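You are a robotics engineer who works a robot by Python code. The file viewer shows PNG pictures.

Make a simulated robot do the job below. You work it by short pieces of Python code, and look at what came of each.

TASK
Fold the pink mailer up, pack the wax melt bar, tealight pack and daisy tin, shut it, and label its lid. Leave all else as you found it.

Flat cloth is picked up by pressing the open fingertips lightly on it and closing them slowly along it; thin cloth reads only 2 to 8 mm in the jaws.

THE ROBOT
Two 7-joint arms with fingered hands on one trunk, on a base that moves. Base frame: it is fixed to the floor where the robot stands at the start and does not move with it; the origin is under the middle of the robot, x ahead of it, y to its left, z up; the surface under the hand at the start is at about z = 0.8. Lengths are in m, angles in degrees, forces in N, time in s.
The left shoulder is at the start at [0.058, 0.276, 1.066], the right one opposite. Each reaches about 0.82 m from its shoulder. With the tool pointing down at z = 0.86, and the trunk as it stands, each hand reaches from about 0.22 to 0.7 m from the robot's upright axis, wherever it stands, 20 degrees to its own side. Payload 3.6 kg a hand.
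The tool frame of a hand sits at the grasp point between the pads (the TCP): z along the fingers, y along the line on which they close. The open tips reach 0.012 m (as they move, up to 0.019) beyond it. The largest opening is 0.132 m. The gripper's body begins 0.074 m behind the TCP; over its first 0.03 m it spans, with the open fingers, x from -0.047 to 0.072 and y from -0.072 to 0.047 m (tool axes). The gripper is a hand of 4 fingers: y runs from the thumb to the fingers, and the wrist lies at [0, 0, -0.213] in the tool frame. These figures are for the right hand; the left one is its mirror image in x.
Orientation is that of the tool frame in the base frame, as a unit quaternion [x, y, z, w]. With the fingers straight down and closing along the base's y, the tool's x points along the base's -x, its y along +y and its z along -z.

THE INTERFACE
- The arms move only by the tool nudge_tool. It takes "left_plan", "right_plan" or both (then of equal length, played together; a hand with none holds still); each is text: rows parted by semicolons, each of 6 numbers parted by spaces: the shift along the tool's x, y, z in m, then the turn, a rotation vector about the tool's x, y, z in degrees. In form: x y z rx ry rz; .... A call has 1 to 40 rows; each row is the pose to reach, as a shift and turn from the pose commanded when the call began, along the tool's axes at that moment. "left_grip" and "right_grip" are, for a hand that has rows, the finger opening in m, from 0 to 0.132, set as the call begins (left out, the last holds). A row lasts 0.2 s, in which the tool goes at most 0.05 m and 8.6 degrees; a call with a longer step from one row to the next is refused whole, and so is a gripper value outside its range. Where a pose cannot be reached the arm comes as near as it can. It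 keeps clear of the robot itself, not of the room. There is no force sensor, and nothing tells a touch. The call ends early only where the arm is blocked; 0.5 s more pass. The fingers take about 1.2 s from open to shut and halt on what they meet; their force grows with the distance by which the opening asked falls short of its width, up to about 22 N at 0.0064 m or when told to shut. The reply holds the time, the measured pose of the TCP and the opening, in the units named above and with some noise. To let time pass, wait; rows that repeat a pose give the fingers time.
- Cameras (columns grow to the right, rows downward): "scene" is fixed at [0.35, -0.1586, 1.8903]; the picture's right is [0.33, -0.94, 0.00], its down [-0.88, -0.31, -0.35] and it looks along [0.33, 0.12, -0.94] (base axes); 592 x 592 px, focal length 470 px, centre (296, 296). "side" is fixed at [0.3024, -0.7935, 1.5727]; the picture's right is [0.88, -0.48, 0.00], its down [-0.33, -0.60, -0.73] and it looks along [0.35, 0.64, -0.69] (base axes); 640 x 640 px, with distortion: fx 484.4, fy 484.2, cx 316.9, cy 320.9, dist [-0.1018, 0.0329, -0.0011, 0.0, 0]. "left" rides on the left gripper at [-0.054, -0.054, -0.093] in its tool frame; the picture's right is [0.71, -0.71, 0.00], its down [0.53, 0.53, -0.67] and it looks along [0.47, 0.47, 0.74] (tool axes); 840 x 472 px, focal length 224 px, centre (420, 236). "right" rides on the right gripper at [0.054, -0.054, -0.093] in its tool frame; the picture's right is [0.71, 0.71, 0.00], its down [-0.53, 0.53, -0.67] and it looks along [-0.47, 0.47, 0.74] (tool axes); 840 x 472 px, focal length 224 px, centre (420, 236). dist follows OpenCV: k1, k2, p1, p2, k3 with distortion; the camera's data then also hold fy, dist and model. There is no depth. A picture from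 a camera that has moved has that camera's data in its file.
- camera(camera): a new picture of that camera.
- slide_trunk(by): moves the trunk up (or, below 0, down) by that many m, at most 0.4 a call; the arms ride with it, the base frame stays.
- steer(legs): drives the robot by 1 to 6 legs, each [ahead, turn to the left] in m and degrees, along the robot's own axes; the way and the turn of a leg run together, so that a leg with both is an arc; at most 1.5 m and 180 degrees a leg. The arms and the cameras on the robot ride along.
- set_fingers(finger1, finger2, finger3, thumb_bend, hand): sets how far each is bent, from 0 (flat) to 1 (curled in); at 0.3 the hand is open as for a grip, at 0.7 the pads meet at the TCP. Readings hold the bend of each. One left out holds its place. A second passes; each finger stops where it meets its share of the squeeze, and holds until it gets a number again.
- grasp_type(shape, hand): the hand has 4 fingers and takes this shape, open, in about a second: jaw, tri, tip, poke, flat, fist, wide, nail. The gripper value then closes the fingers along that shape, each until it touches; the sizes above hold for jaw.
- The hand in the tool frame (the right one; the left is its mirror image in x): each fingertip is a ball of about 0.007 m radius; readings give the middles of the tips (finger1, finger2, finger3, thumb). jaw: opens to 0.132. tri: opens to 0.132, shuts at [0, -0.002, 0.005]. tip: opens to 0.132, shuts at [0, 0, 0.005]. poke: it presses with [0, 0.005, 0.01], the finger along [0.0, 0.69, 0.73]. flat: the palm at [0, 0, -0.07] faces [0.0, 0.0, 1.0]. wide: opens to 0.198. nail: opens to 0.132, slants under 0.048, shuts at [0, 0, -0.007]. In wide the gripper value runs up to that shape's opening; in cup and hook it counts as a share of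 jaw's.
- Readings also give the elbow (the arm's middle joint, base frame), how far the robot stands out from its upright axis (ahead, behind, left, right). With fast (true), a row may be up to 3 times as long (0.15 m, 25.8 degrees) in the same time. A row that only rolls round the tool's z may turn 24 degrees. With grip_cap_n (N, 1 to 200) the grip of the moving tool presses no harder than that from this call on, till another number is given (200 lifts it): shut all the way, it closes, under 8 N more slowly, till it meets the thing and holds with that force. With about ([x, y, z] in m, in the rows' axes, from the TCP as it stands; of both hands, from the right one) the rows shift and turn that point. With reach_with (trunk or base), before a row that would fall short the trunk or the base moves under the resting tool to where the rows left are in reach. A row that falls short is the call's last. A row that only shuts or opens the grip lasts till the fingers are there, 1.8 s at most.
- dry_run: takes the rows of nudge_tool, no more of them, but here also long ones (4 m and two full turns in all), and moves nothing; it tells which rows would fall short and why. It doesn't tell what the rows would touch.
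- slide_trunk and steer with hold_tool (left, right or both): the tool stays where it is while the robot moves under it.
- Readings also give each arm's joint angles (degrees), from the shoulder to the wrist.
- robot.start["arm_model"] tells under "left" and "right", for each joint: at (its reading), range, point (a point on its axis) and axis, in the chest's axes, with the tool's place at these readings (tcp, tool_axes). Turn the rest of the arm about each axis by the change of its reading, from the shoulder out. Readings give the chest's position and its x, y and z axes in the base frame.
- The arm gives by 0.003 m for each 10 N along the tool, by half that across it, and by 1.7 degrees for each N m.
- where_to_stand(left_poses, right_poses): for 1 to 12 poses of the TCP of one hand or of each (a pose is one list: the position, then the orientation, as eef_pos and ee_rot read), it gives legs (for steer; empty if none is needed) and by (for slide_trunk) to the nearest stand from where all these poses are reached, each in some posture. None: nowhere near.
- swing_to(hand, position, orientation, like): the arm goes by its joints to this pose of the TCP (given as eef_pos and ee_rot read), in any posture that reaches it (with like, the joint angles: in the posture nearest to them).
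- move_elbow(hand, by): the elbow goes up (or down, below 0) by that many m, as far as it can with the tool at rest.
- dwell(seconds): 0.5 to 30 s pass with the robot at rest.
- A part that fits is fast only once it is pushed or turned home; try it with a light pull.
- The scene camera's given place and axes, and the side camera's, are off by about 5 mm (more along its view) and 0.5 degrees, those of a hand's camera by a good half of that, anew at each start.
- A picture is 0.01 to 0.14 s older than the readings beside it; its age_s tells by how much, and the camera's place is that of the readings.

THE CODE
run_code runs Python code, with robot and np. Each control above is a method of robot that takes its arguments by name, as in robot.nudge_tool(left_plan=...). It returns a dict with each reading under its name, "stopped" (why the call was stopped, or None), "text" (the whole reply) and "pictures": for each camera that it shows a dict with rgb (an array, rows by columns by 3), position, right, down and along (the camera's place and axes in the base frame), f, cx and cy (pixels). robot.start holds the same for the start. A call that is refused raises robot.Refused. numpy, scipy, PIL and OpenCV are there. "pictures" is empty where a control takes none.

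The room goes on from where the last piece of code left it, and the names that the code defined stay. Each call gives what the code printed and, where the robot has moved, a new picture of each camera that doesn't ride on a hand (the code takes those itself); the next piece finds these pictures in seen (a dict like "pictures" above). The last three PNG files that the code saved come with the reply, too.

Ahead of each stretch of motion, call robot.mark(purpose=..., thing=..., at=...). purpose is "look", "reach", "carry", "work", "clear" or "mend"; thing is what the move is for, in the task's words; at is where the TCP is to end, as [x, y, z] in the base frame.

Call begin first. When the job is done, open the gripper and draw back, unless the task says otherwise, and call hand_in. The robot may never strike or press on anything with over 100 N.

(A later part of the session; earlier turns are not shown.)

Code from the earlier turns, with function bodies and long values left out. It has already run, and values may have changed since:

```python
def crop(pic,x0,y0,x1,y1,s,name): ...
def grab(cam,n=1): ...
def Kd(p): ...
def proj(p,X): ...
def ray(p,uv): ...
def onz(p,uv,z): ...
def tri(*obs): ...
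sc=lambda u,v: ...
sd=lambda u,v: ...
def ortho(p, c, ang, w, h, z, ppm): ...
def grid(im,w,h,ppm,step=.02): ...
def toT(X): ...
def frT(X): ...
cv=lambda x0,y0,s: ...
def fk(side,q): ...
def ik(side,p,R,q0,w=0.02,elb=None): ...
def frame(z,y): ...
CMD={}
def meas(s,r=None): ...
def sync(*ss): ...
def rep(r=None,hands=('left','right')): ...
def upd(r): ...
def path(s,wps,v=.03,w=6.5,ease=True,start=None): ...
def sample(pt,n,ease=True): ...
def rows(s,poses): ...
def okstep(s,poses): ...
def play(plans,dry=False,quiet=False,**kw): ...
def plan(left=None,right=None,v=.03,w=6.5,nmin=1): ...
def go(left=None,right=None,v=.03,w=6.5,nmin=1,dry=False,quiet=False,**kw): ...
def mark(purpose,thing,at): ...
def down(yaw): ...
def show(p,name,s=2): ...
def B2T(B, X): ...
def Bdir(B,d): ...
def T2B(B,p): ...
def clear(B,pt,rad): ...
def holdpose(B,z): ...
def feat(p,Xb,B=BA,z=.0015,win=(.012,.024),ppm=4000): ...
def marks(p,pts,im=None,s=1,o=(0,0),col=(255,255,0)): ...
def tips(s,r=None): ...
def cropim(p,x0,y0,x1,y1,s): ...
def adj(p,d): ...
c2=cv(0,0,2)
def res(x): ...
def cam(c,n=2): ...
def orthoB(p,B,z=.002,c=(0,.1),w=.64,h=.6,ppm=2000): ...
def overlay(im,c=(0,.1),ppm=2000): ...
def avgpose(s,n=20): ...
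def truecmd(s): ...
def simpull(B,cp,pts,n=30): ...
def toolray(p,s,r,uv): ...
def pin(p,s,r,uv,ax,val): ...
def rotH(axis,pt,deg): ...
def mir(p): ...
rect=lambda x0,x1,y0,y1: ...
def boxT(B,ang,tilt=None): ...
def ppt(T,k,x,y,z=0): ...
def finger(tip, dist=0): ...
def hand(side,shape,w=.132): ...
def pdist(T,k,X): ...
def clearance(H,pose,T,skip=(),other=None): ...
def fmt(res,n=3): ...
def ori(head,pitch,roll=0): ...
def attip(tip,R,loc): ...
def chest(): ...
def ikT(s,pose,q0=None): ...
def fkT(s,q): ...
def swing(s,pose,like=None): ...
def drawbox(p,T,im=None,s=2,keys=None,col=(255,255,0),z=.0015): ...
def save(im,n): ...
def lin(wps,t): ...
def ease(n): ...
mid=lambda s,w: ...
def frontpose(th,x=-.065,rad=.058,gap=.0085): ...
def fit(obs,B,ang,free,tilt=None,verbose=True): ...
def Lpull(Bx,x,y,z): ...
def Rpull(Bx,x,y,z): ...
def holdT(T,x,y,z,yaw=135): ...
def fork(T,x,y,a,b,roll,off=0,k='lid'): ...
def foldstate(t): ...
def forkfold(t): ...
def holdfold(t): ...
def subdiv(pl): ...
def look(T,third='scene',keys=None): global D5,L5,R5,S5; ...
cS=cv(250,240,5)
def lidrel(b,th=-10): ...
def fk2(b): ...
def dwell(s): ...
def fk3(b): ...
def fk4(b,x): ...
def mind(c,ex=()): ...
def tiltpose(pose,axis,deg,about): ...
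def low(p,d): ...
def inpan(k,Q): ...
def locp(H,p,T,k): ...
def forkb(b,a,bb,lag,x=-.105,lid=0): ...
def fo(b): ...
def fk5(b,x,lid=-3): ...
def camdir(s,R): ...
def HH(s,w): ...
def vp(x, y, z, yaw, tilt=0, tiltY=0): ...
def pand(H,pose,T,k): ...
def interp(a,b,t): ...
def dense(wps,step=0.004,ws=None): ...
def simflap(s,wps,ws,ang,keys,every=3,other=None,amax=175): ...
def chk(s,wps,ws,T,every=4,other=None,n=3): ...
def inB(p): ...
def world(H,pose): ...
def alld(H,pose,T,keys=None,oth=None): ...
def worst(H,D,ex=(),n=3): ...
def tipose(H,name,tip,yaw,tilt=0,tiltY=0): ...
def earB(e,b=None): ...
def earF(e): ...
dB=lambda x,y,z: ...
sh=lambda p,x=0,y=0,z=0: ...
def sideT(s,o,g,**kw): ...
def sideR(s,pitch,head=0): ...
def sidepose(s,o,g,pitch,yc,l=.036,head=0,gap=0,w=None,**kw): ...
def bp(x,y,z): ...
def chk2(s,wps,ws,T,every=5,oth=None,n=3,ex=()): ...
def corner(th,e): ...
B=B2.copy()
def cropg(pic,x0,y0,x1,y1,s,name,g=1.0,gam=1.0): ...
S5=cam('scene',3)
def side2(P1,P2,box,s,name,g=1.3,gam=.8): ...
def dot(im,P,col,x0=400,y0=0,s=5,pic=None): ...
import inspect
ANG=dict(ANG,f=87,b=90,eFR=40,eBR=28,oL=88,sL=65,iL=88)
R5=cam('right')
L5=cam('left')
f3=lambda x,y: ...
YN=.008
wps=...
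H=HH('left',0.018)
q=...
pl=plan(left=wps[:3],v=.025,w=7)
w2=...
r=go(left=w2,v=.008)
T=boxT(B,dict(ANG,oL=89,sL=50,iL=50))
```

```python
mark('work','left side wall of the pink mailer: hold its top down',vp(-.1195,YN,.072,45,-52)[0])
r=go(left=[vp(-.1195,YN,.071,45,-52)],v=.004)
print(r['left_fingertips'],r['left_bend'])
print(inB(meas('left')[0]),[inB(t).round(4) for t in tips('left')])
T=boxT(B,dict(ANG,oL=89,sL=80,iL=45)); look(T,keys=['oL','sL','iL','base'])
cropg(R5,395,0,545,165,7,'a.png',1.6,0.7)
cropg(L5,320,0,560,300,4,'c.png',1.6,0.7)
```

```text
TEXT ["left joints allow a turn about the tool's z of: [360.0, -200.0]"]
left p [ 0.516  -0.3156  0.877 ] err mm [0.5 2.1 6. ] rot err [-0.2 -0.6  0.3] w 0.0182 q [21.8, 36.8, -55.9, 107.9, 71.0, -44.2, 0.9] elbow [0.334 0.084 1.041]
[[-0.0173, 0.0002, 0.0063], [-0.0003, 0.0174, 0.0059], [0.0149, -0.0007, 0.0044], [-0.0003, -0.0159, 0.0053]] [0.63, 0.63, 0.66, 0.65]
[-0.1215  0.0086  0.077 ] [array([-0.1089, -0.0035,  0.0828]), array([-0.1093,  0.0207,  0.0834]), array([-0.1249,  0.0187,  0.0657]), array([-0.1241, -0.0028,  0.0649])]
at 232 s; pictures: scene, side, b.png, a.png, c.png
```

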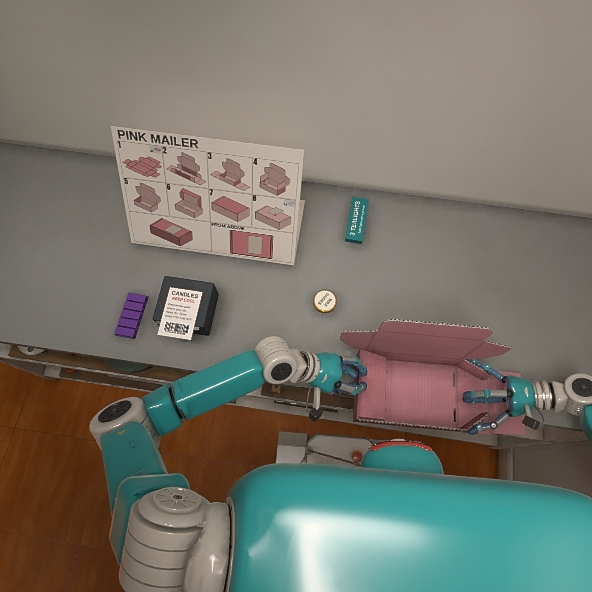

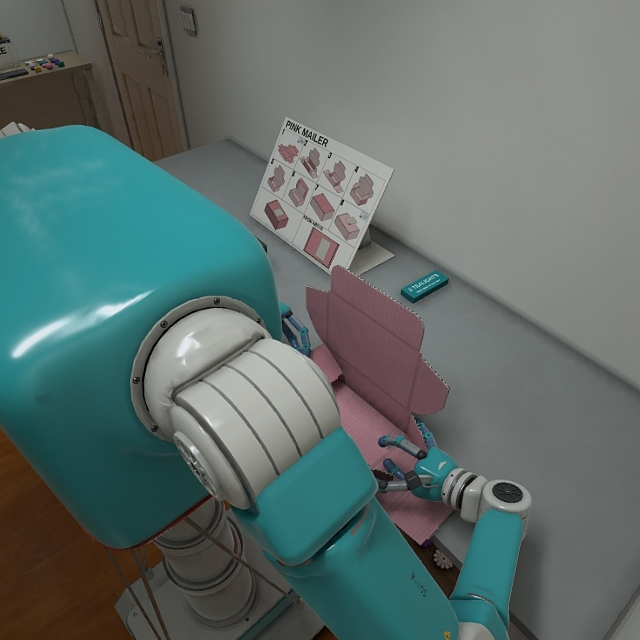

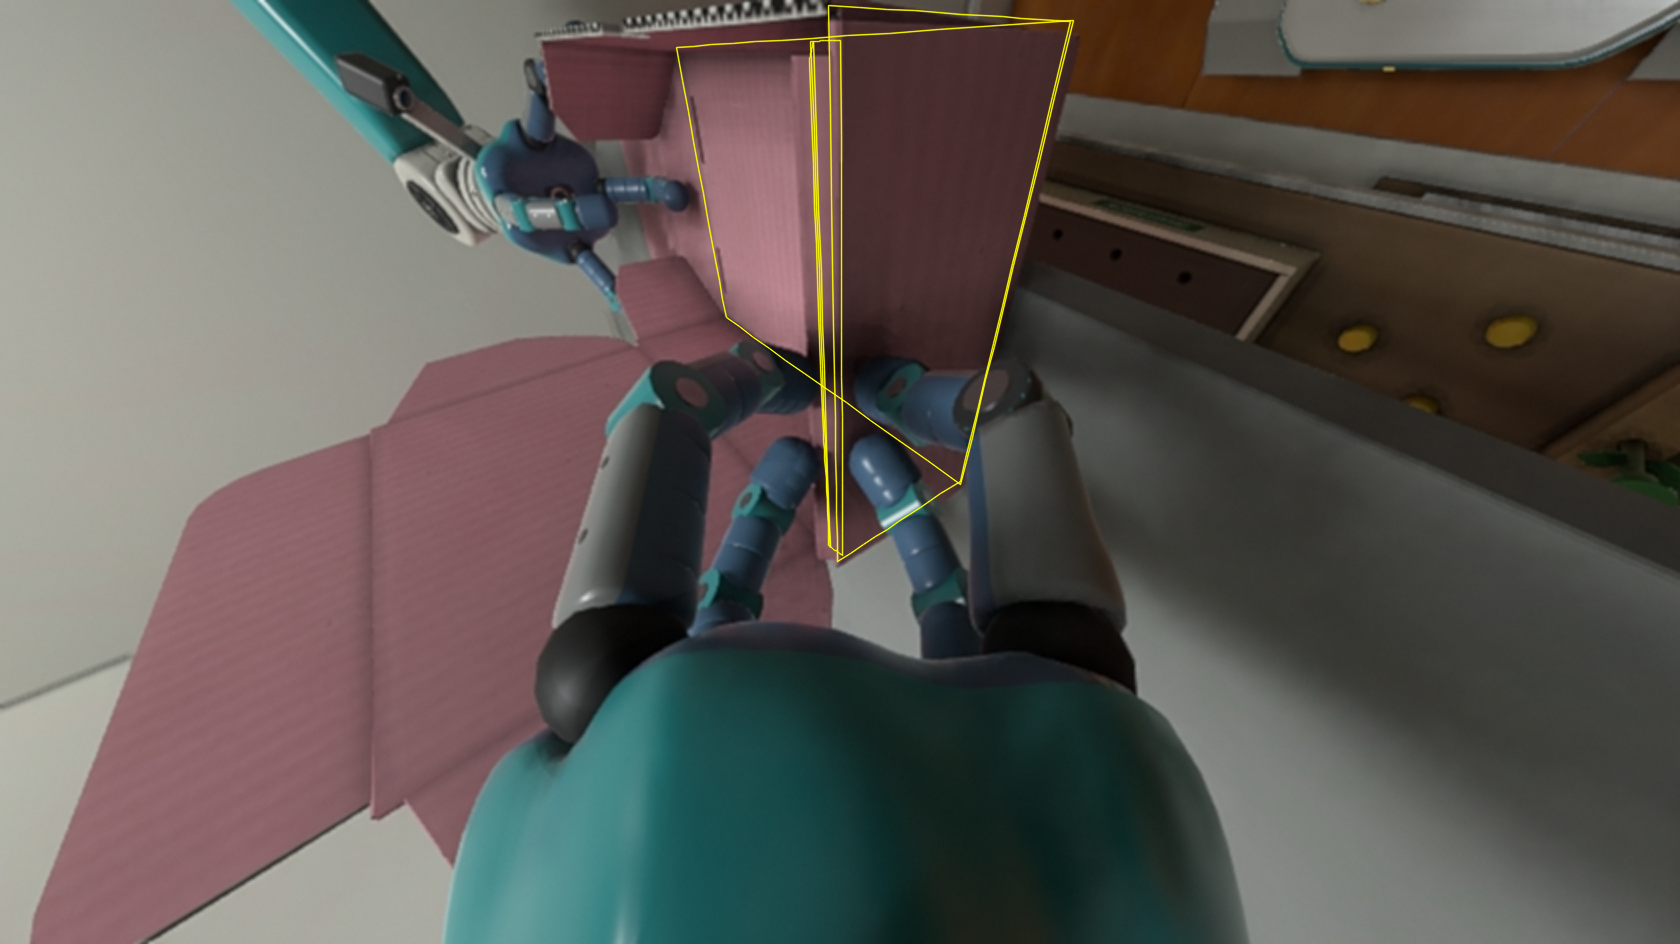

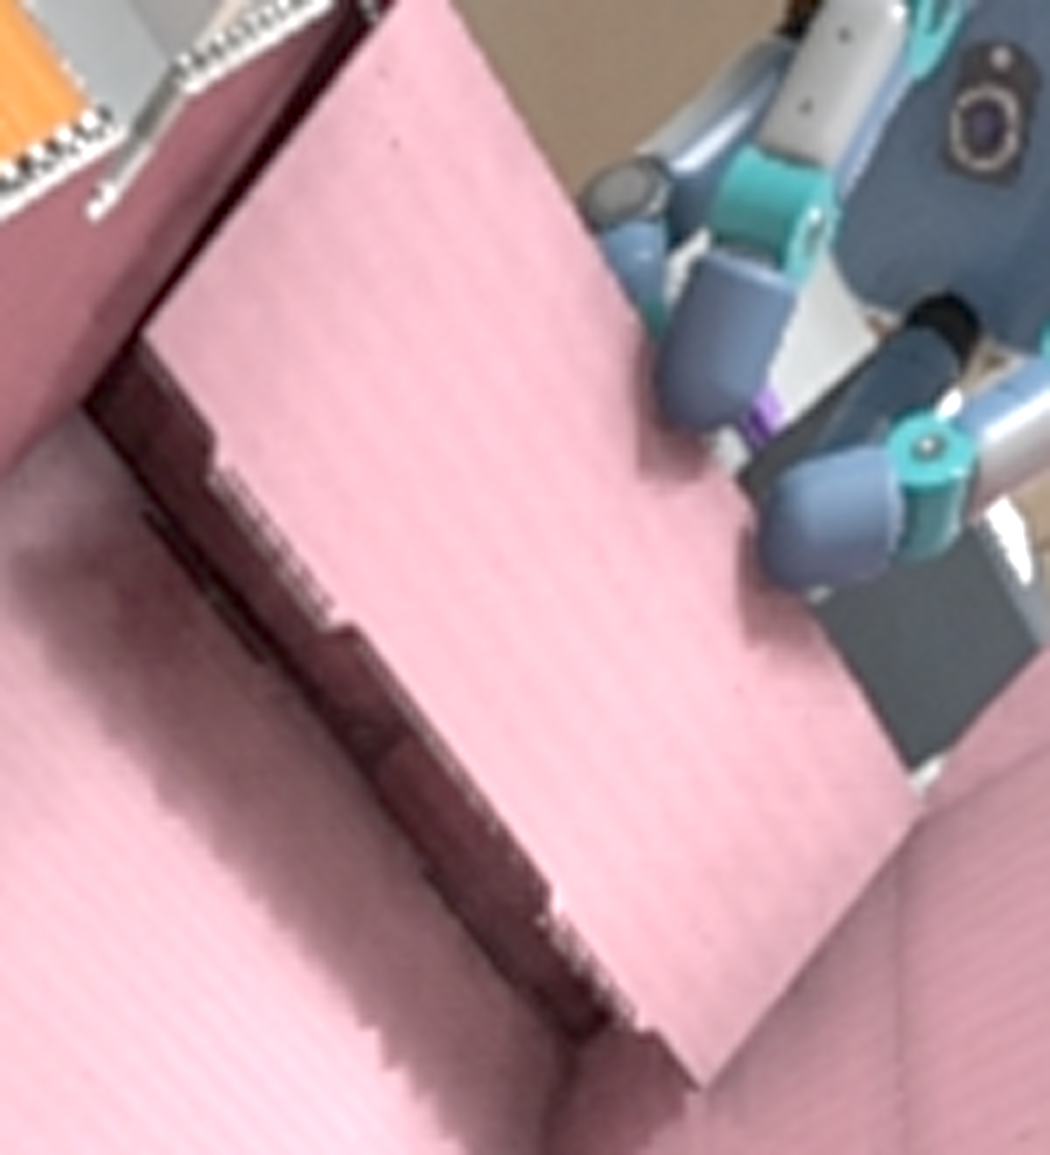

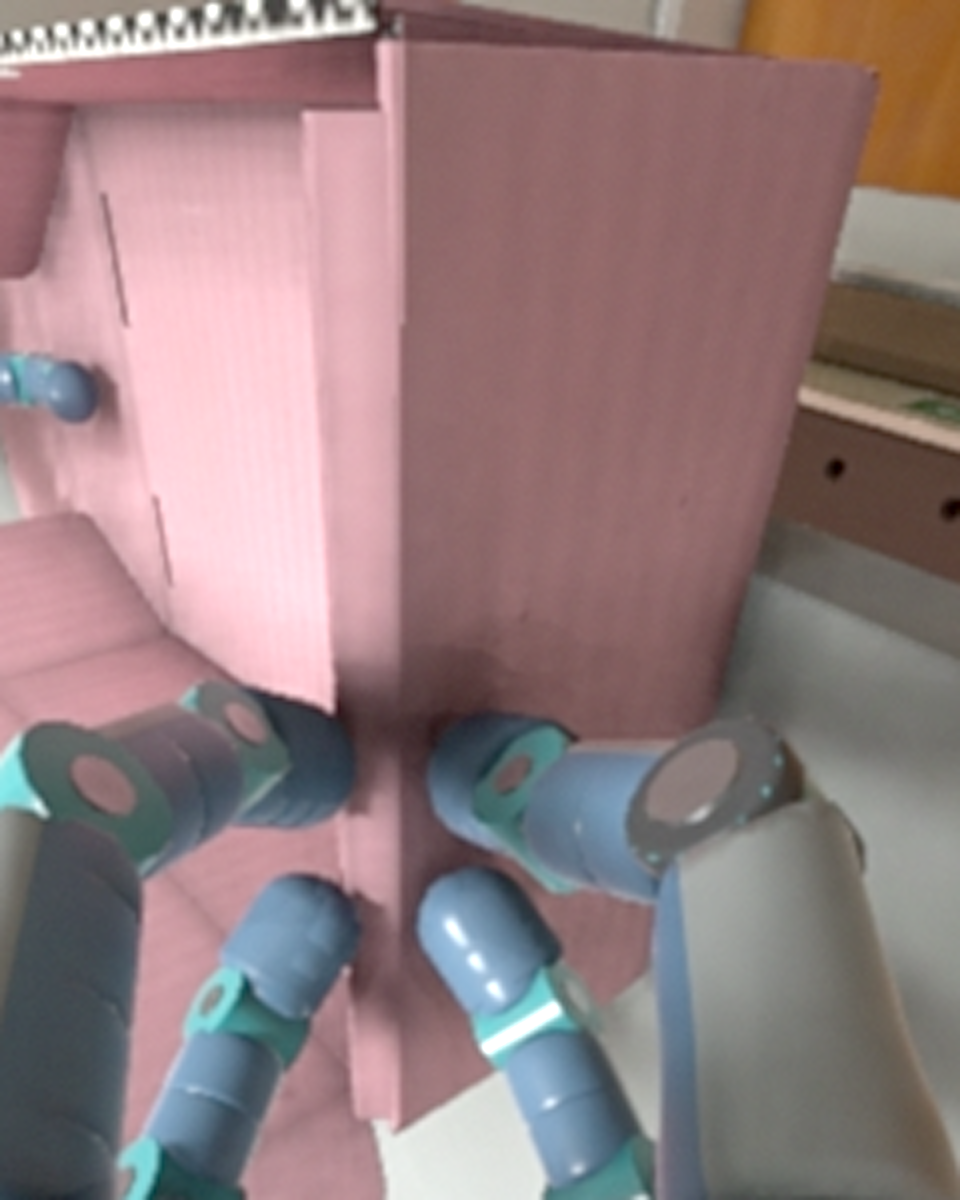

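```python
print(inB(CMD['right'][0]))
e0=vp(.153,.002,.057,90,35); e1=vp(.122,.002,.053,90,32); e2=vp(.096,.002,.053,90,32)
mark('work','right ears of the pink mailer: fold in',e2[0])
r=go(right=[vp(.137,.002,.054,90,58),e0],v=.02,w=6.5)
print([inB(t).round(4) for t in tips('right')])
T=boxT(B,dict(ANG,oL=90,sL=72,iL=52,f=85,b=86)); look(T,keys=['base','f','b','eFR','eBR'])
```

```text
[ 0.1287 -0.0044  0.047 ]
TEXT ["right joints allow a turn about the tool's z of: [170.0, -200.0]"]
right p [ 0.528  -0.5913  0.8548] err mm [ 0.2 -1.3 -2.2] rot err [0.2 0.  0.1] w 0.0519 q [8.3, 58.2, -38.8, 112.0, 79.7, -57.3, 30.2] elbow [ 0.328 -0.9    1.106]
[array([0.1369, 0.0027, 0.0613]), array([0.1507, 0.0734, 0.0505]), array([0.1783, 0.0022, 0.0309]), array([ 0.1514, -0.0632,  0.0506])]
at 234 s; pictures: scene, side, a.png, b.png, c.png
```

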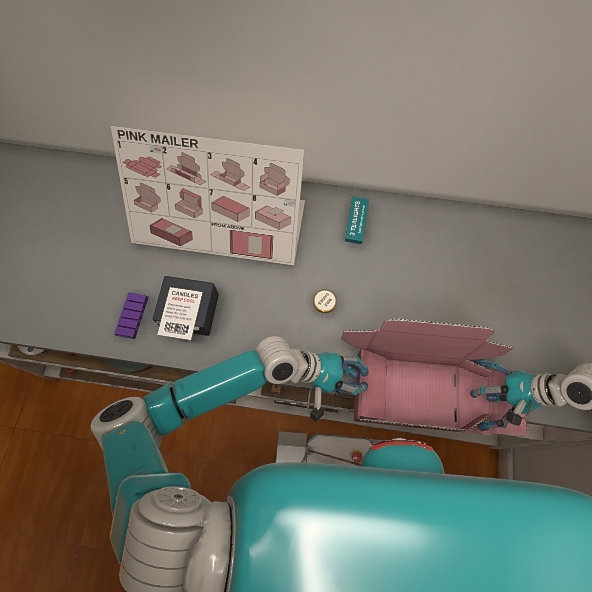

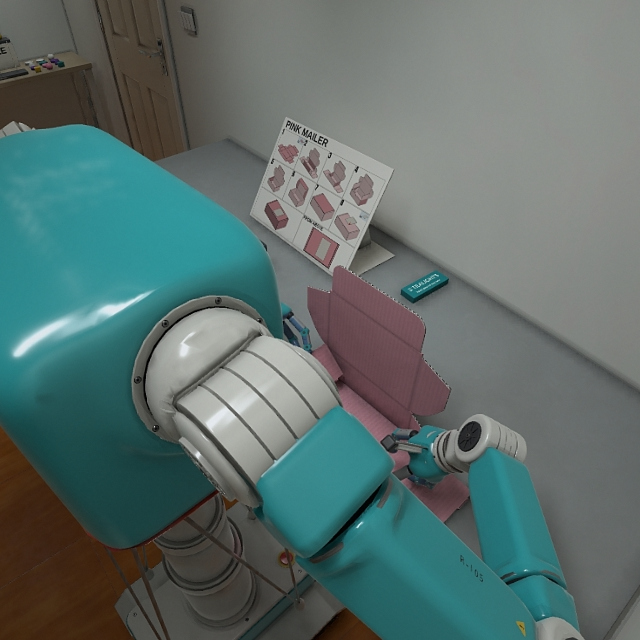

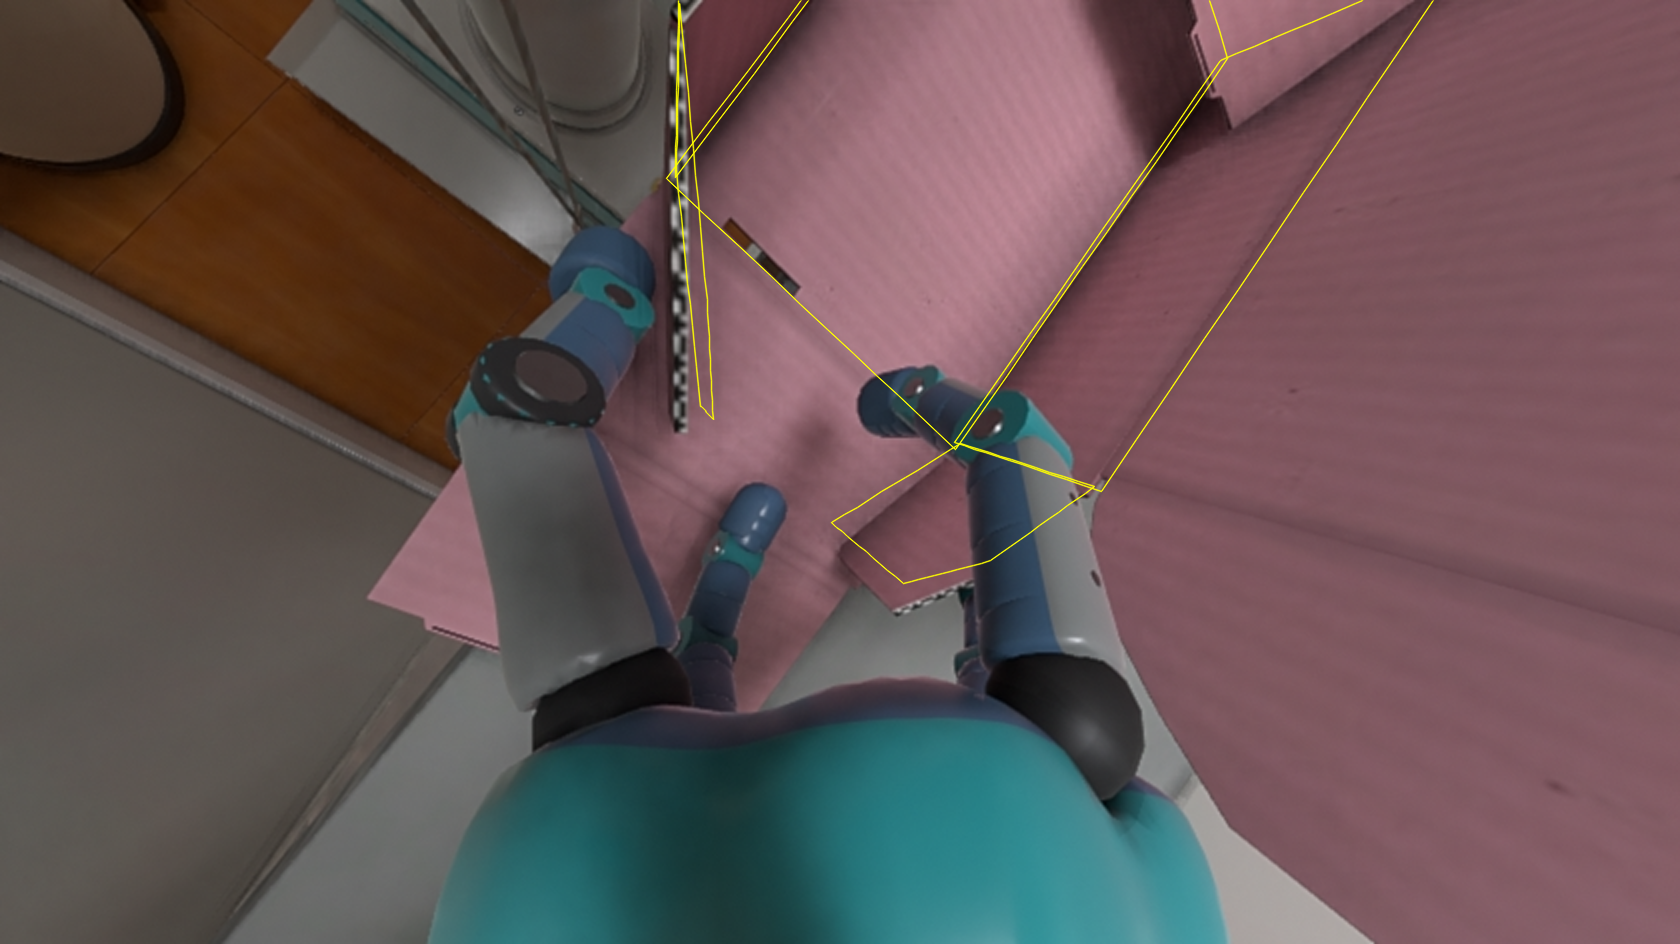

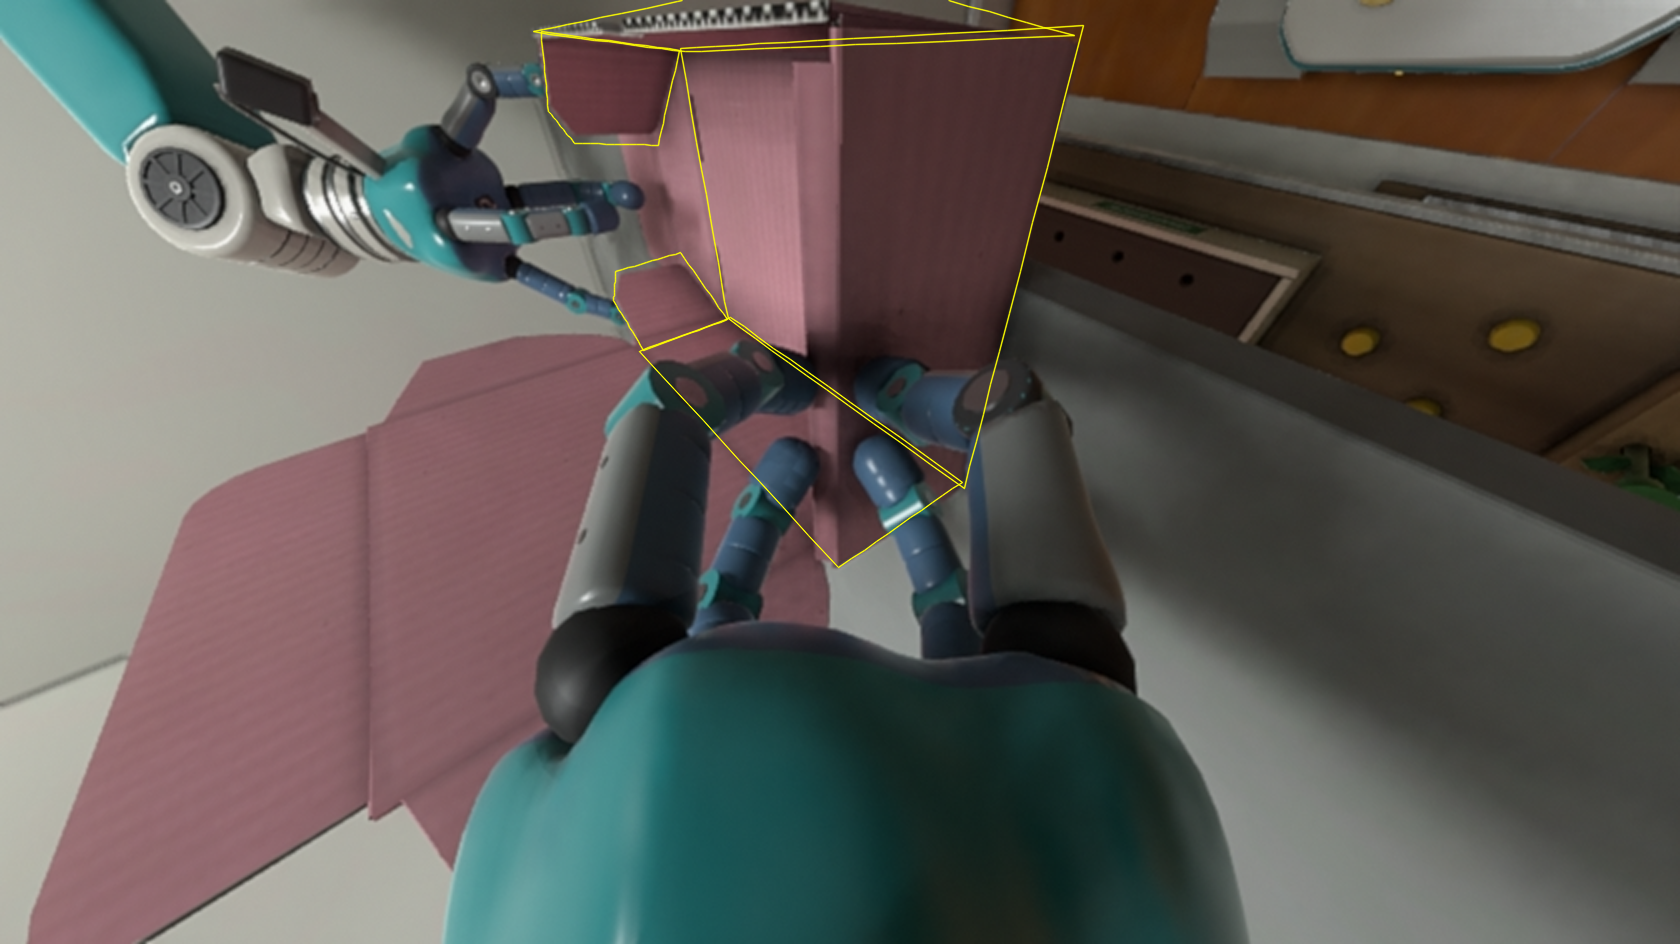

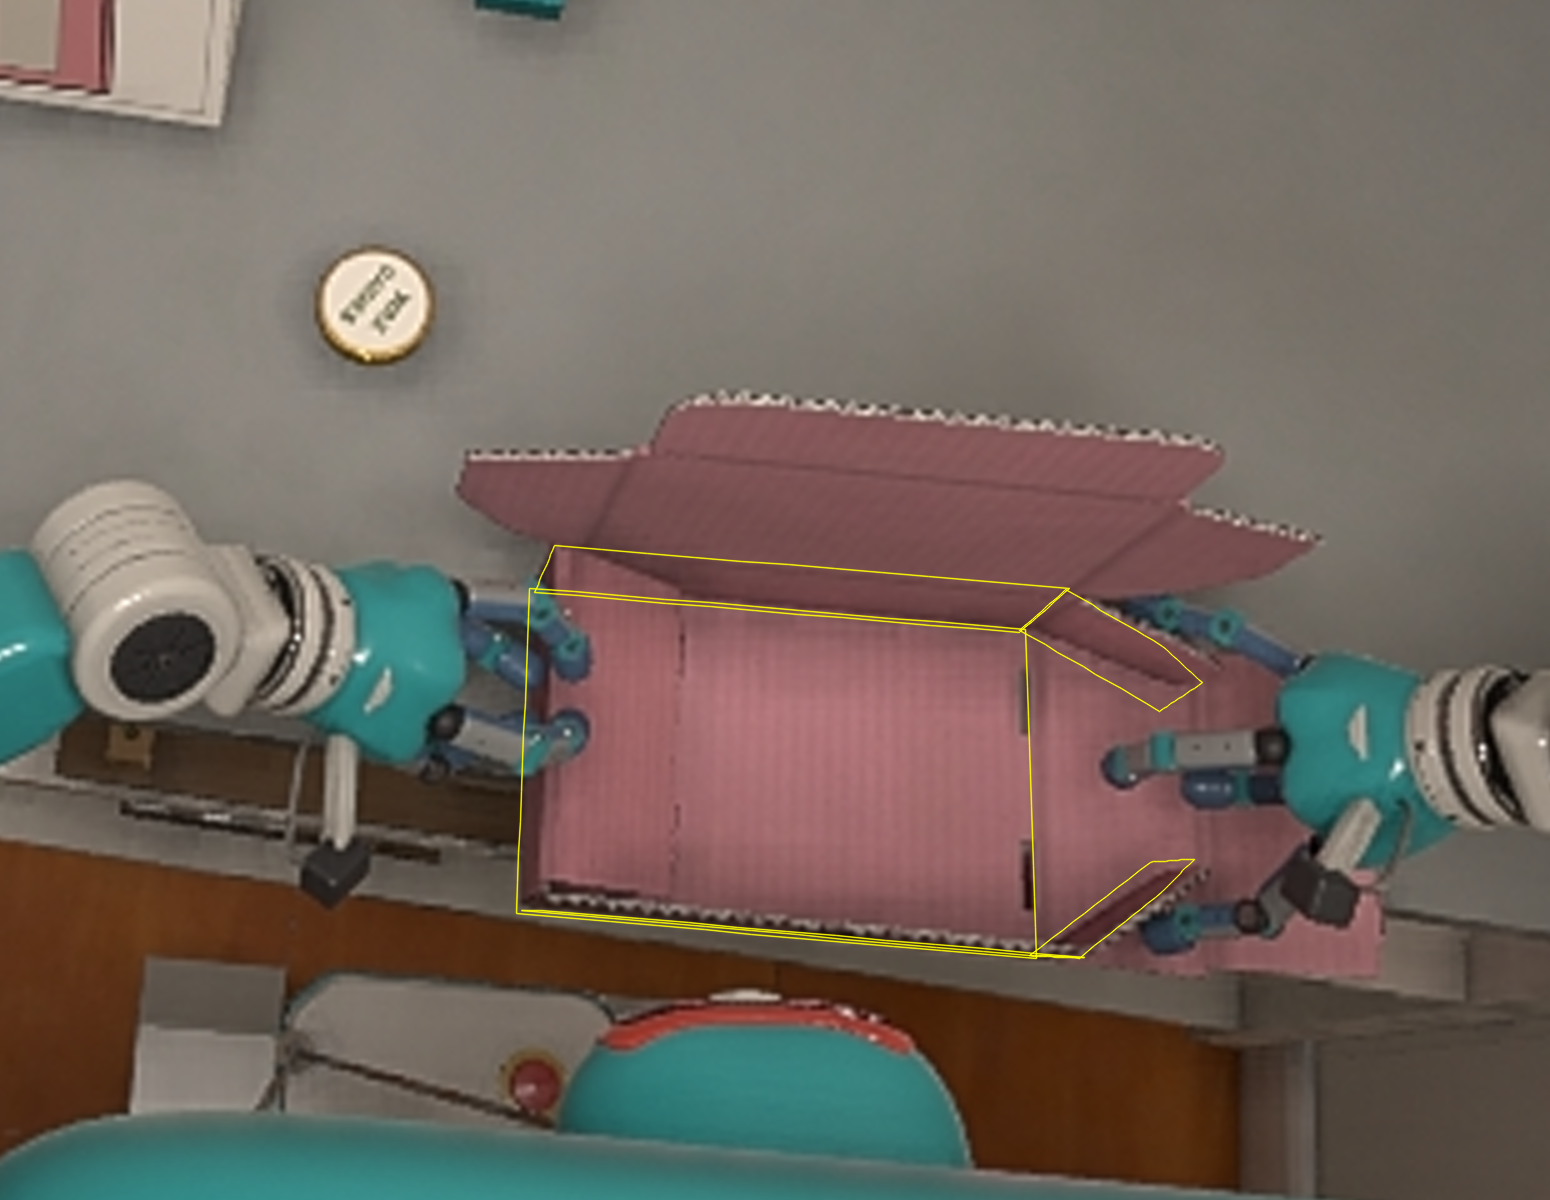

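```python
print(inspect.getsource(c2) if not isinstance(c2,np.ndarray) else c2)
obs=[(R5,'base',(.108,-.039-.0155),c2(728,222)),(R5,'base',(.108,-.039+.0155),c2(796,291)),(S5,'base',(.108,-.039-.0155),cS(1029,910)),(S5,'base',(.108,.039+.0155),cS(1024,668)),
     (L5,'oL',(-.115,-.0739),c2(1079,42))]
B2,A2=fit(obs,B,dict(ANG,oL=90),['u','v','h'])
B=B2; ANG=dict(ANG,f=87.5,b=88,oL=90,sL=72,iL=52,lid=-2)
print(inB(meas('left')[0]),[inB(t).round(4) for t in tips('left')], inB(meas('right')[0]))
e0=vp(.151,.0,.056,90,35); e1=vp(.122,.0,.053,90,32); e2=vp(.096,.0,.053,90,32)
pl=plan(right=[e1,e2],v=.009)
pl['right']=[interp(CMD['right'],e0,t) for t in (.5,1,1)]+pl['right'][1:]
r=play(pl,right_grip=0.07)
print([inB(t).round(4) for t in tips('right')],r['right_bend'])
T=boxT(B,dict(ANG,eFR=134,eBR=134)); look(T,keys=['base','f','b','eFR','eBR'])
```

```text
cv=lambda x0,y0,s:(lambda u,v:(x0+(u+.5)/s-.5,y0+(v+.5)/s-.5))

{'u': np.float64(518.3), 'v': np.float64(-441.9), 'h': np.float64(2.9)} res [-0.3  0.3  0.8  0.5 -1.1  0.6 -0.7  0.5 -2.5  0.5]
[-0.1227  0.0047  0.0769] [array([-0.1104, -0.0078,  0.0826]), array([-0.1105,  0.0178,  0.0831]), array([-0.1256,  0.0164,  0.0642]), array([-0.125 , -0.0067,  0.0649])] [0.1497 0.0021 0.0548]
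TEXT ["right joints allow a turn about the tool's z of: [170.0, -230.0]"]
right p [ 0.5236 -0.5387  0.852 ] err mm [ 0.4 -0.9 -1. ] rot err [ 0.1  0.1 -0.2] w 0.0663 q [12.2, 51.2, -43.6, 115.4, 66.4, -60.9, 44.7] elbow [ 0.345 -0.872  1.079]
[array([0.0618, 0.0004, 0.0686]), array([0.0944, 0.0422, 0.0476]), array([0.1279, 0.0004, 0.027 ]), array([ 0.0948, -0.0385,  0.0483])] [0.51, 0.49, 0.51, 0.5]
at 236 s; pictures: scene, side, a.png, b.png, c.png
```

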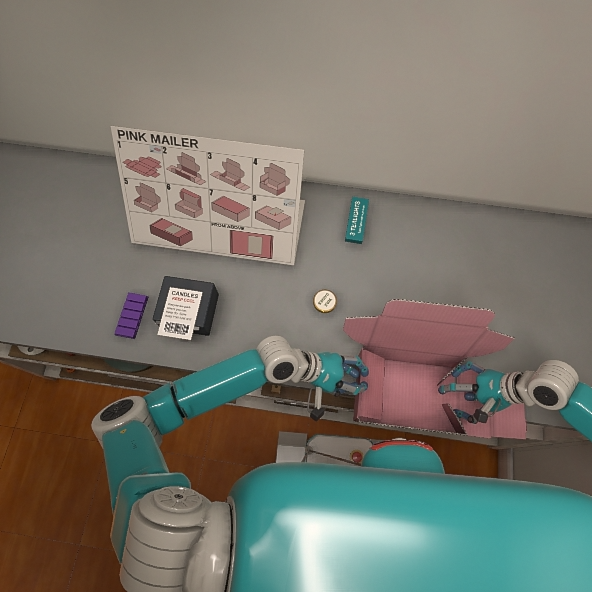

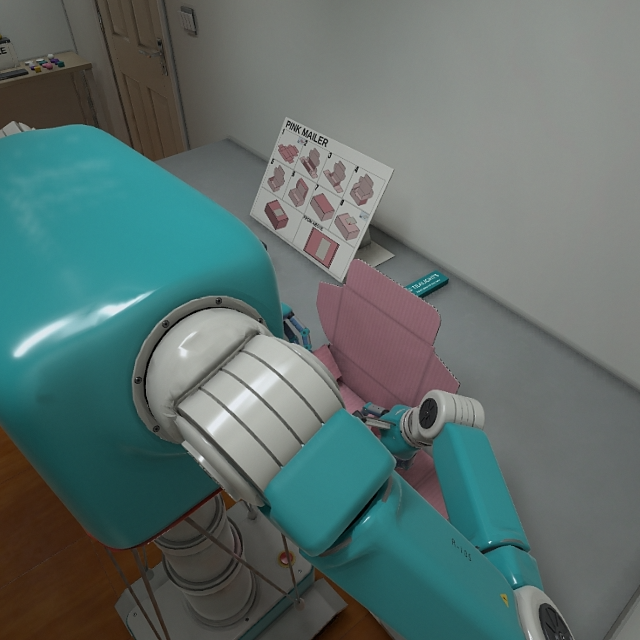

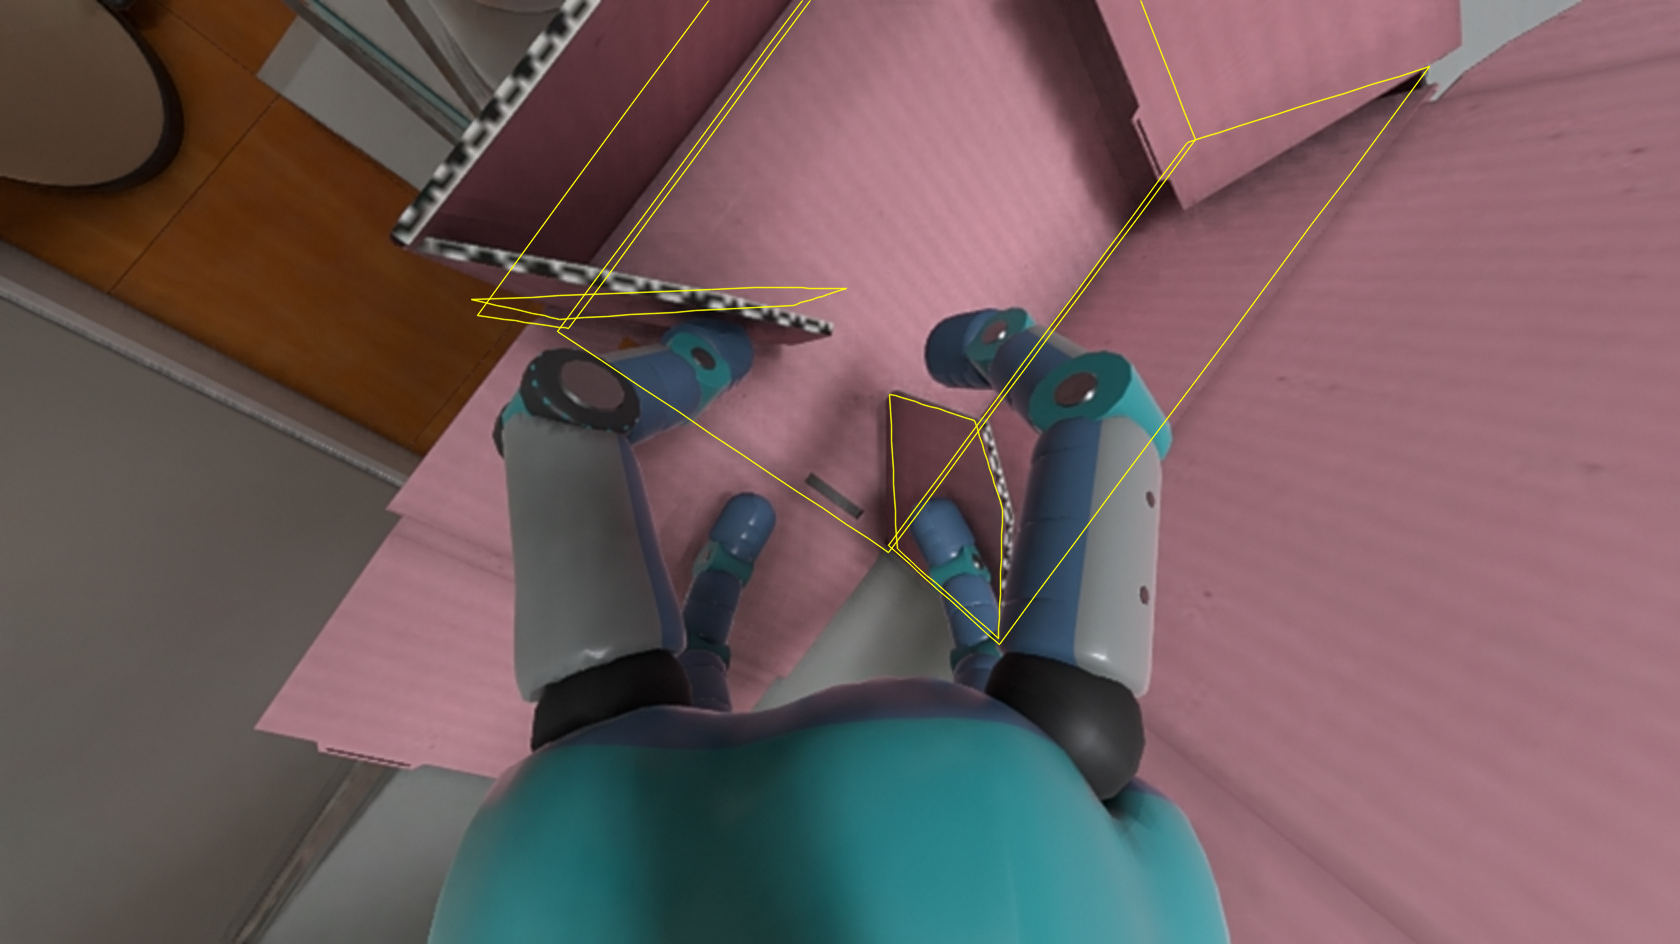

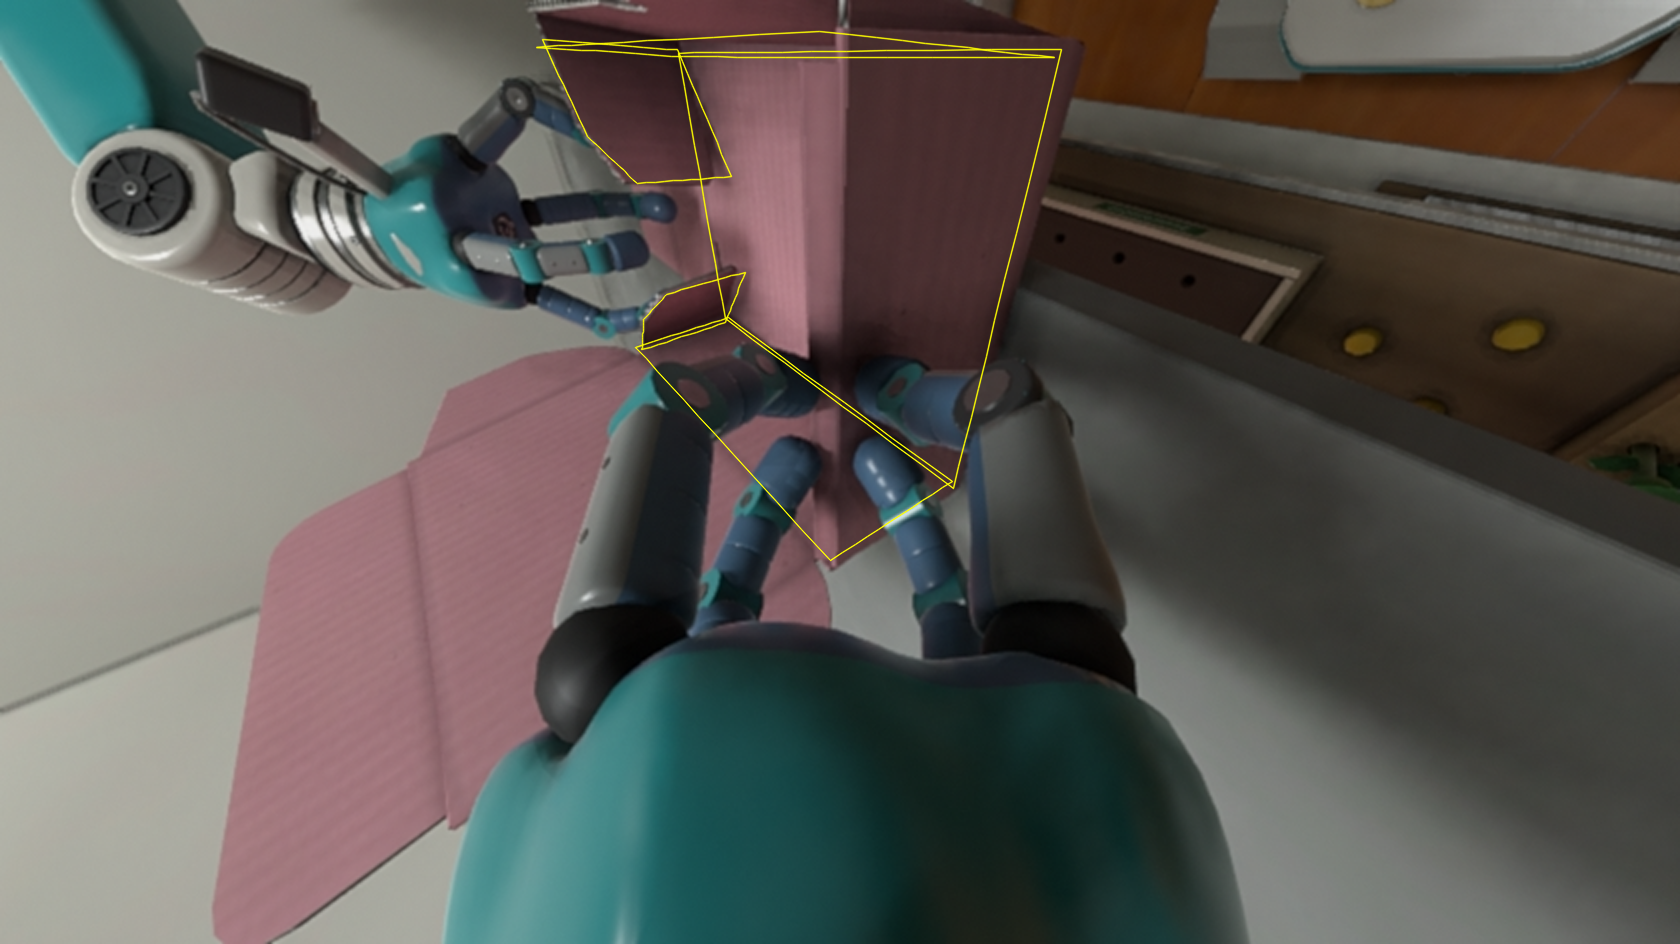

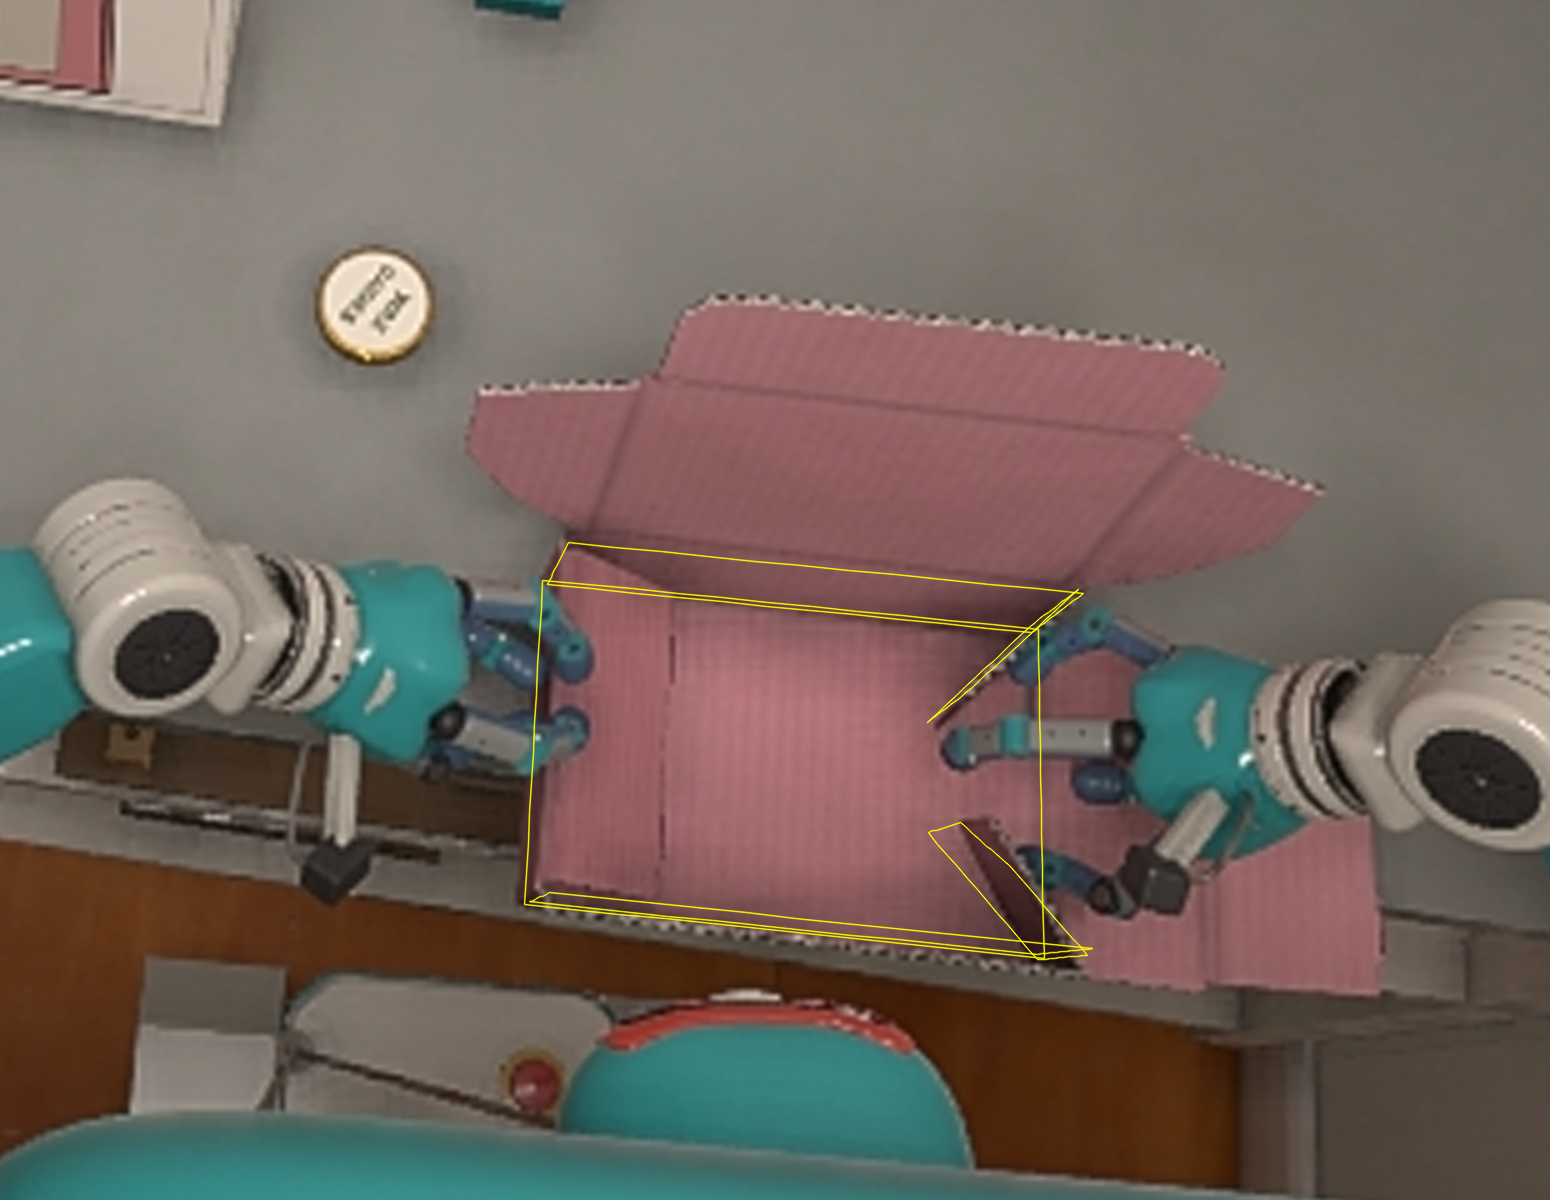

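```python
rep()
print([inB(t).round(4) for t in tips('left')])
obs=[(R5,'base',(.108,.039-.0155),c2(810,477)),(R5,'base',(.108,.039+.0155),c2(860,514)),(R5,'oR',(.1863,-.0739),c2(388,510)),(R5,'iR',(.2626,-.0674),c2(256,728)),
     (L5,'oL',(-.115,-.0739),c2(1081,42)),(R5,'f',(.1125,-.1447),c2(402,238)),(R5,'eFR',(.1823,-.1278),c2(828,328)),(R5,'eBR',(.1823,.0773),c2(891,394)),
     (R5,'b',(-.1125,.1447),c2(1434,90)),(S5,'iR',(.2626,-.0674),cS(1379,993)),(S5,'tuck',((-.08,.357),(.08,.357)),cS(950,320)),(R5,'iL',(-.2626,.0674),c2(1184,209))]
B2,A2=fit(obs,B,dict(ANG,eFR=120,eBR=134),['u','v','h','f','b','eFR','eBR','lid','iL'])
T=boxT(B2,A2); look(T,keys=['base','f','b','eFR','eBR','oR','iR','iL','oL','lid'])
```

```text
left p [ 0.5173 -0.3183  0.877 ] err mm [ 1.7 -0.6  6. ] rot err [-0.1 -0.3 -0.2] w 0.018 q [22.1, 36.4, -56.1, 107.4, 71.4, -44.3, 0.6] elbow [0.334 0.075 1.044]
right p [ 0.5236 -0.5387  0.852 ] err mm [ 0.4 -0.9 -1. ] rot err [ 0.1  0.1 -0.2] w 0.0663 q [12.2, 51.2, -43.6, 115.4, 66.4, -60.9, 44.7] elbow [ 0.345 -0.872  1.079]
[array([-0.1123, -0.0071,  0.0824]), array([-0.1108,  0.0176,  0.0831]), array([-0.1272,  0.0171,  0.0644]), array([-0.126 , -0.006 ,  0.0647])]
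{'u': np.float64(515.9), 'v': np.float64(-440.9), 'h': np.float64(2.0), 'f': np.float64(81.7), 'b': np.float64(80.9), 'eFR': np.float64(121.4), 'eBR': np.float64(133.6), 'lid': np.float64(-0.1), 'iL': np.float64(57.2)} res [-1.  -1.2  0.4 -0.5  1.7 -0.2  1.4 -0.4 -1.5  0.  -0.6  0.7 -0.  -0.  -0.2 -1.1 -0.5  0.5 -1.4  0.  -0.  -2.3  2.4]
at 236 s; pictures: a.png, b.png, c.png
```

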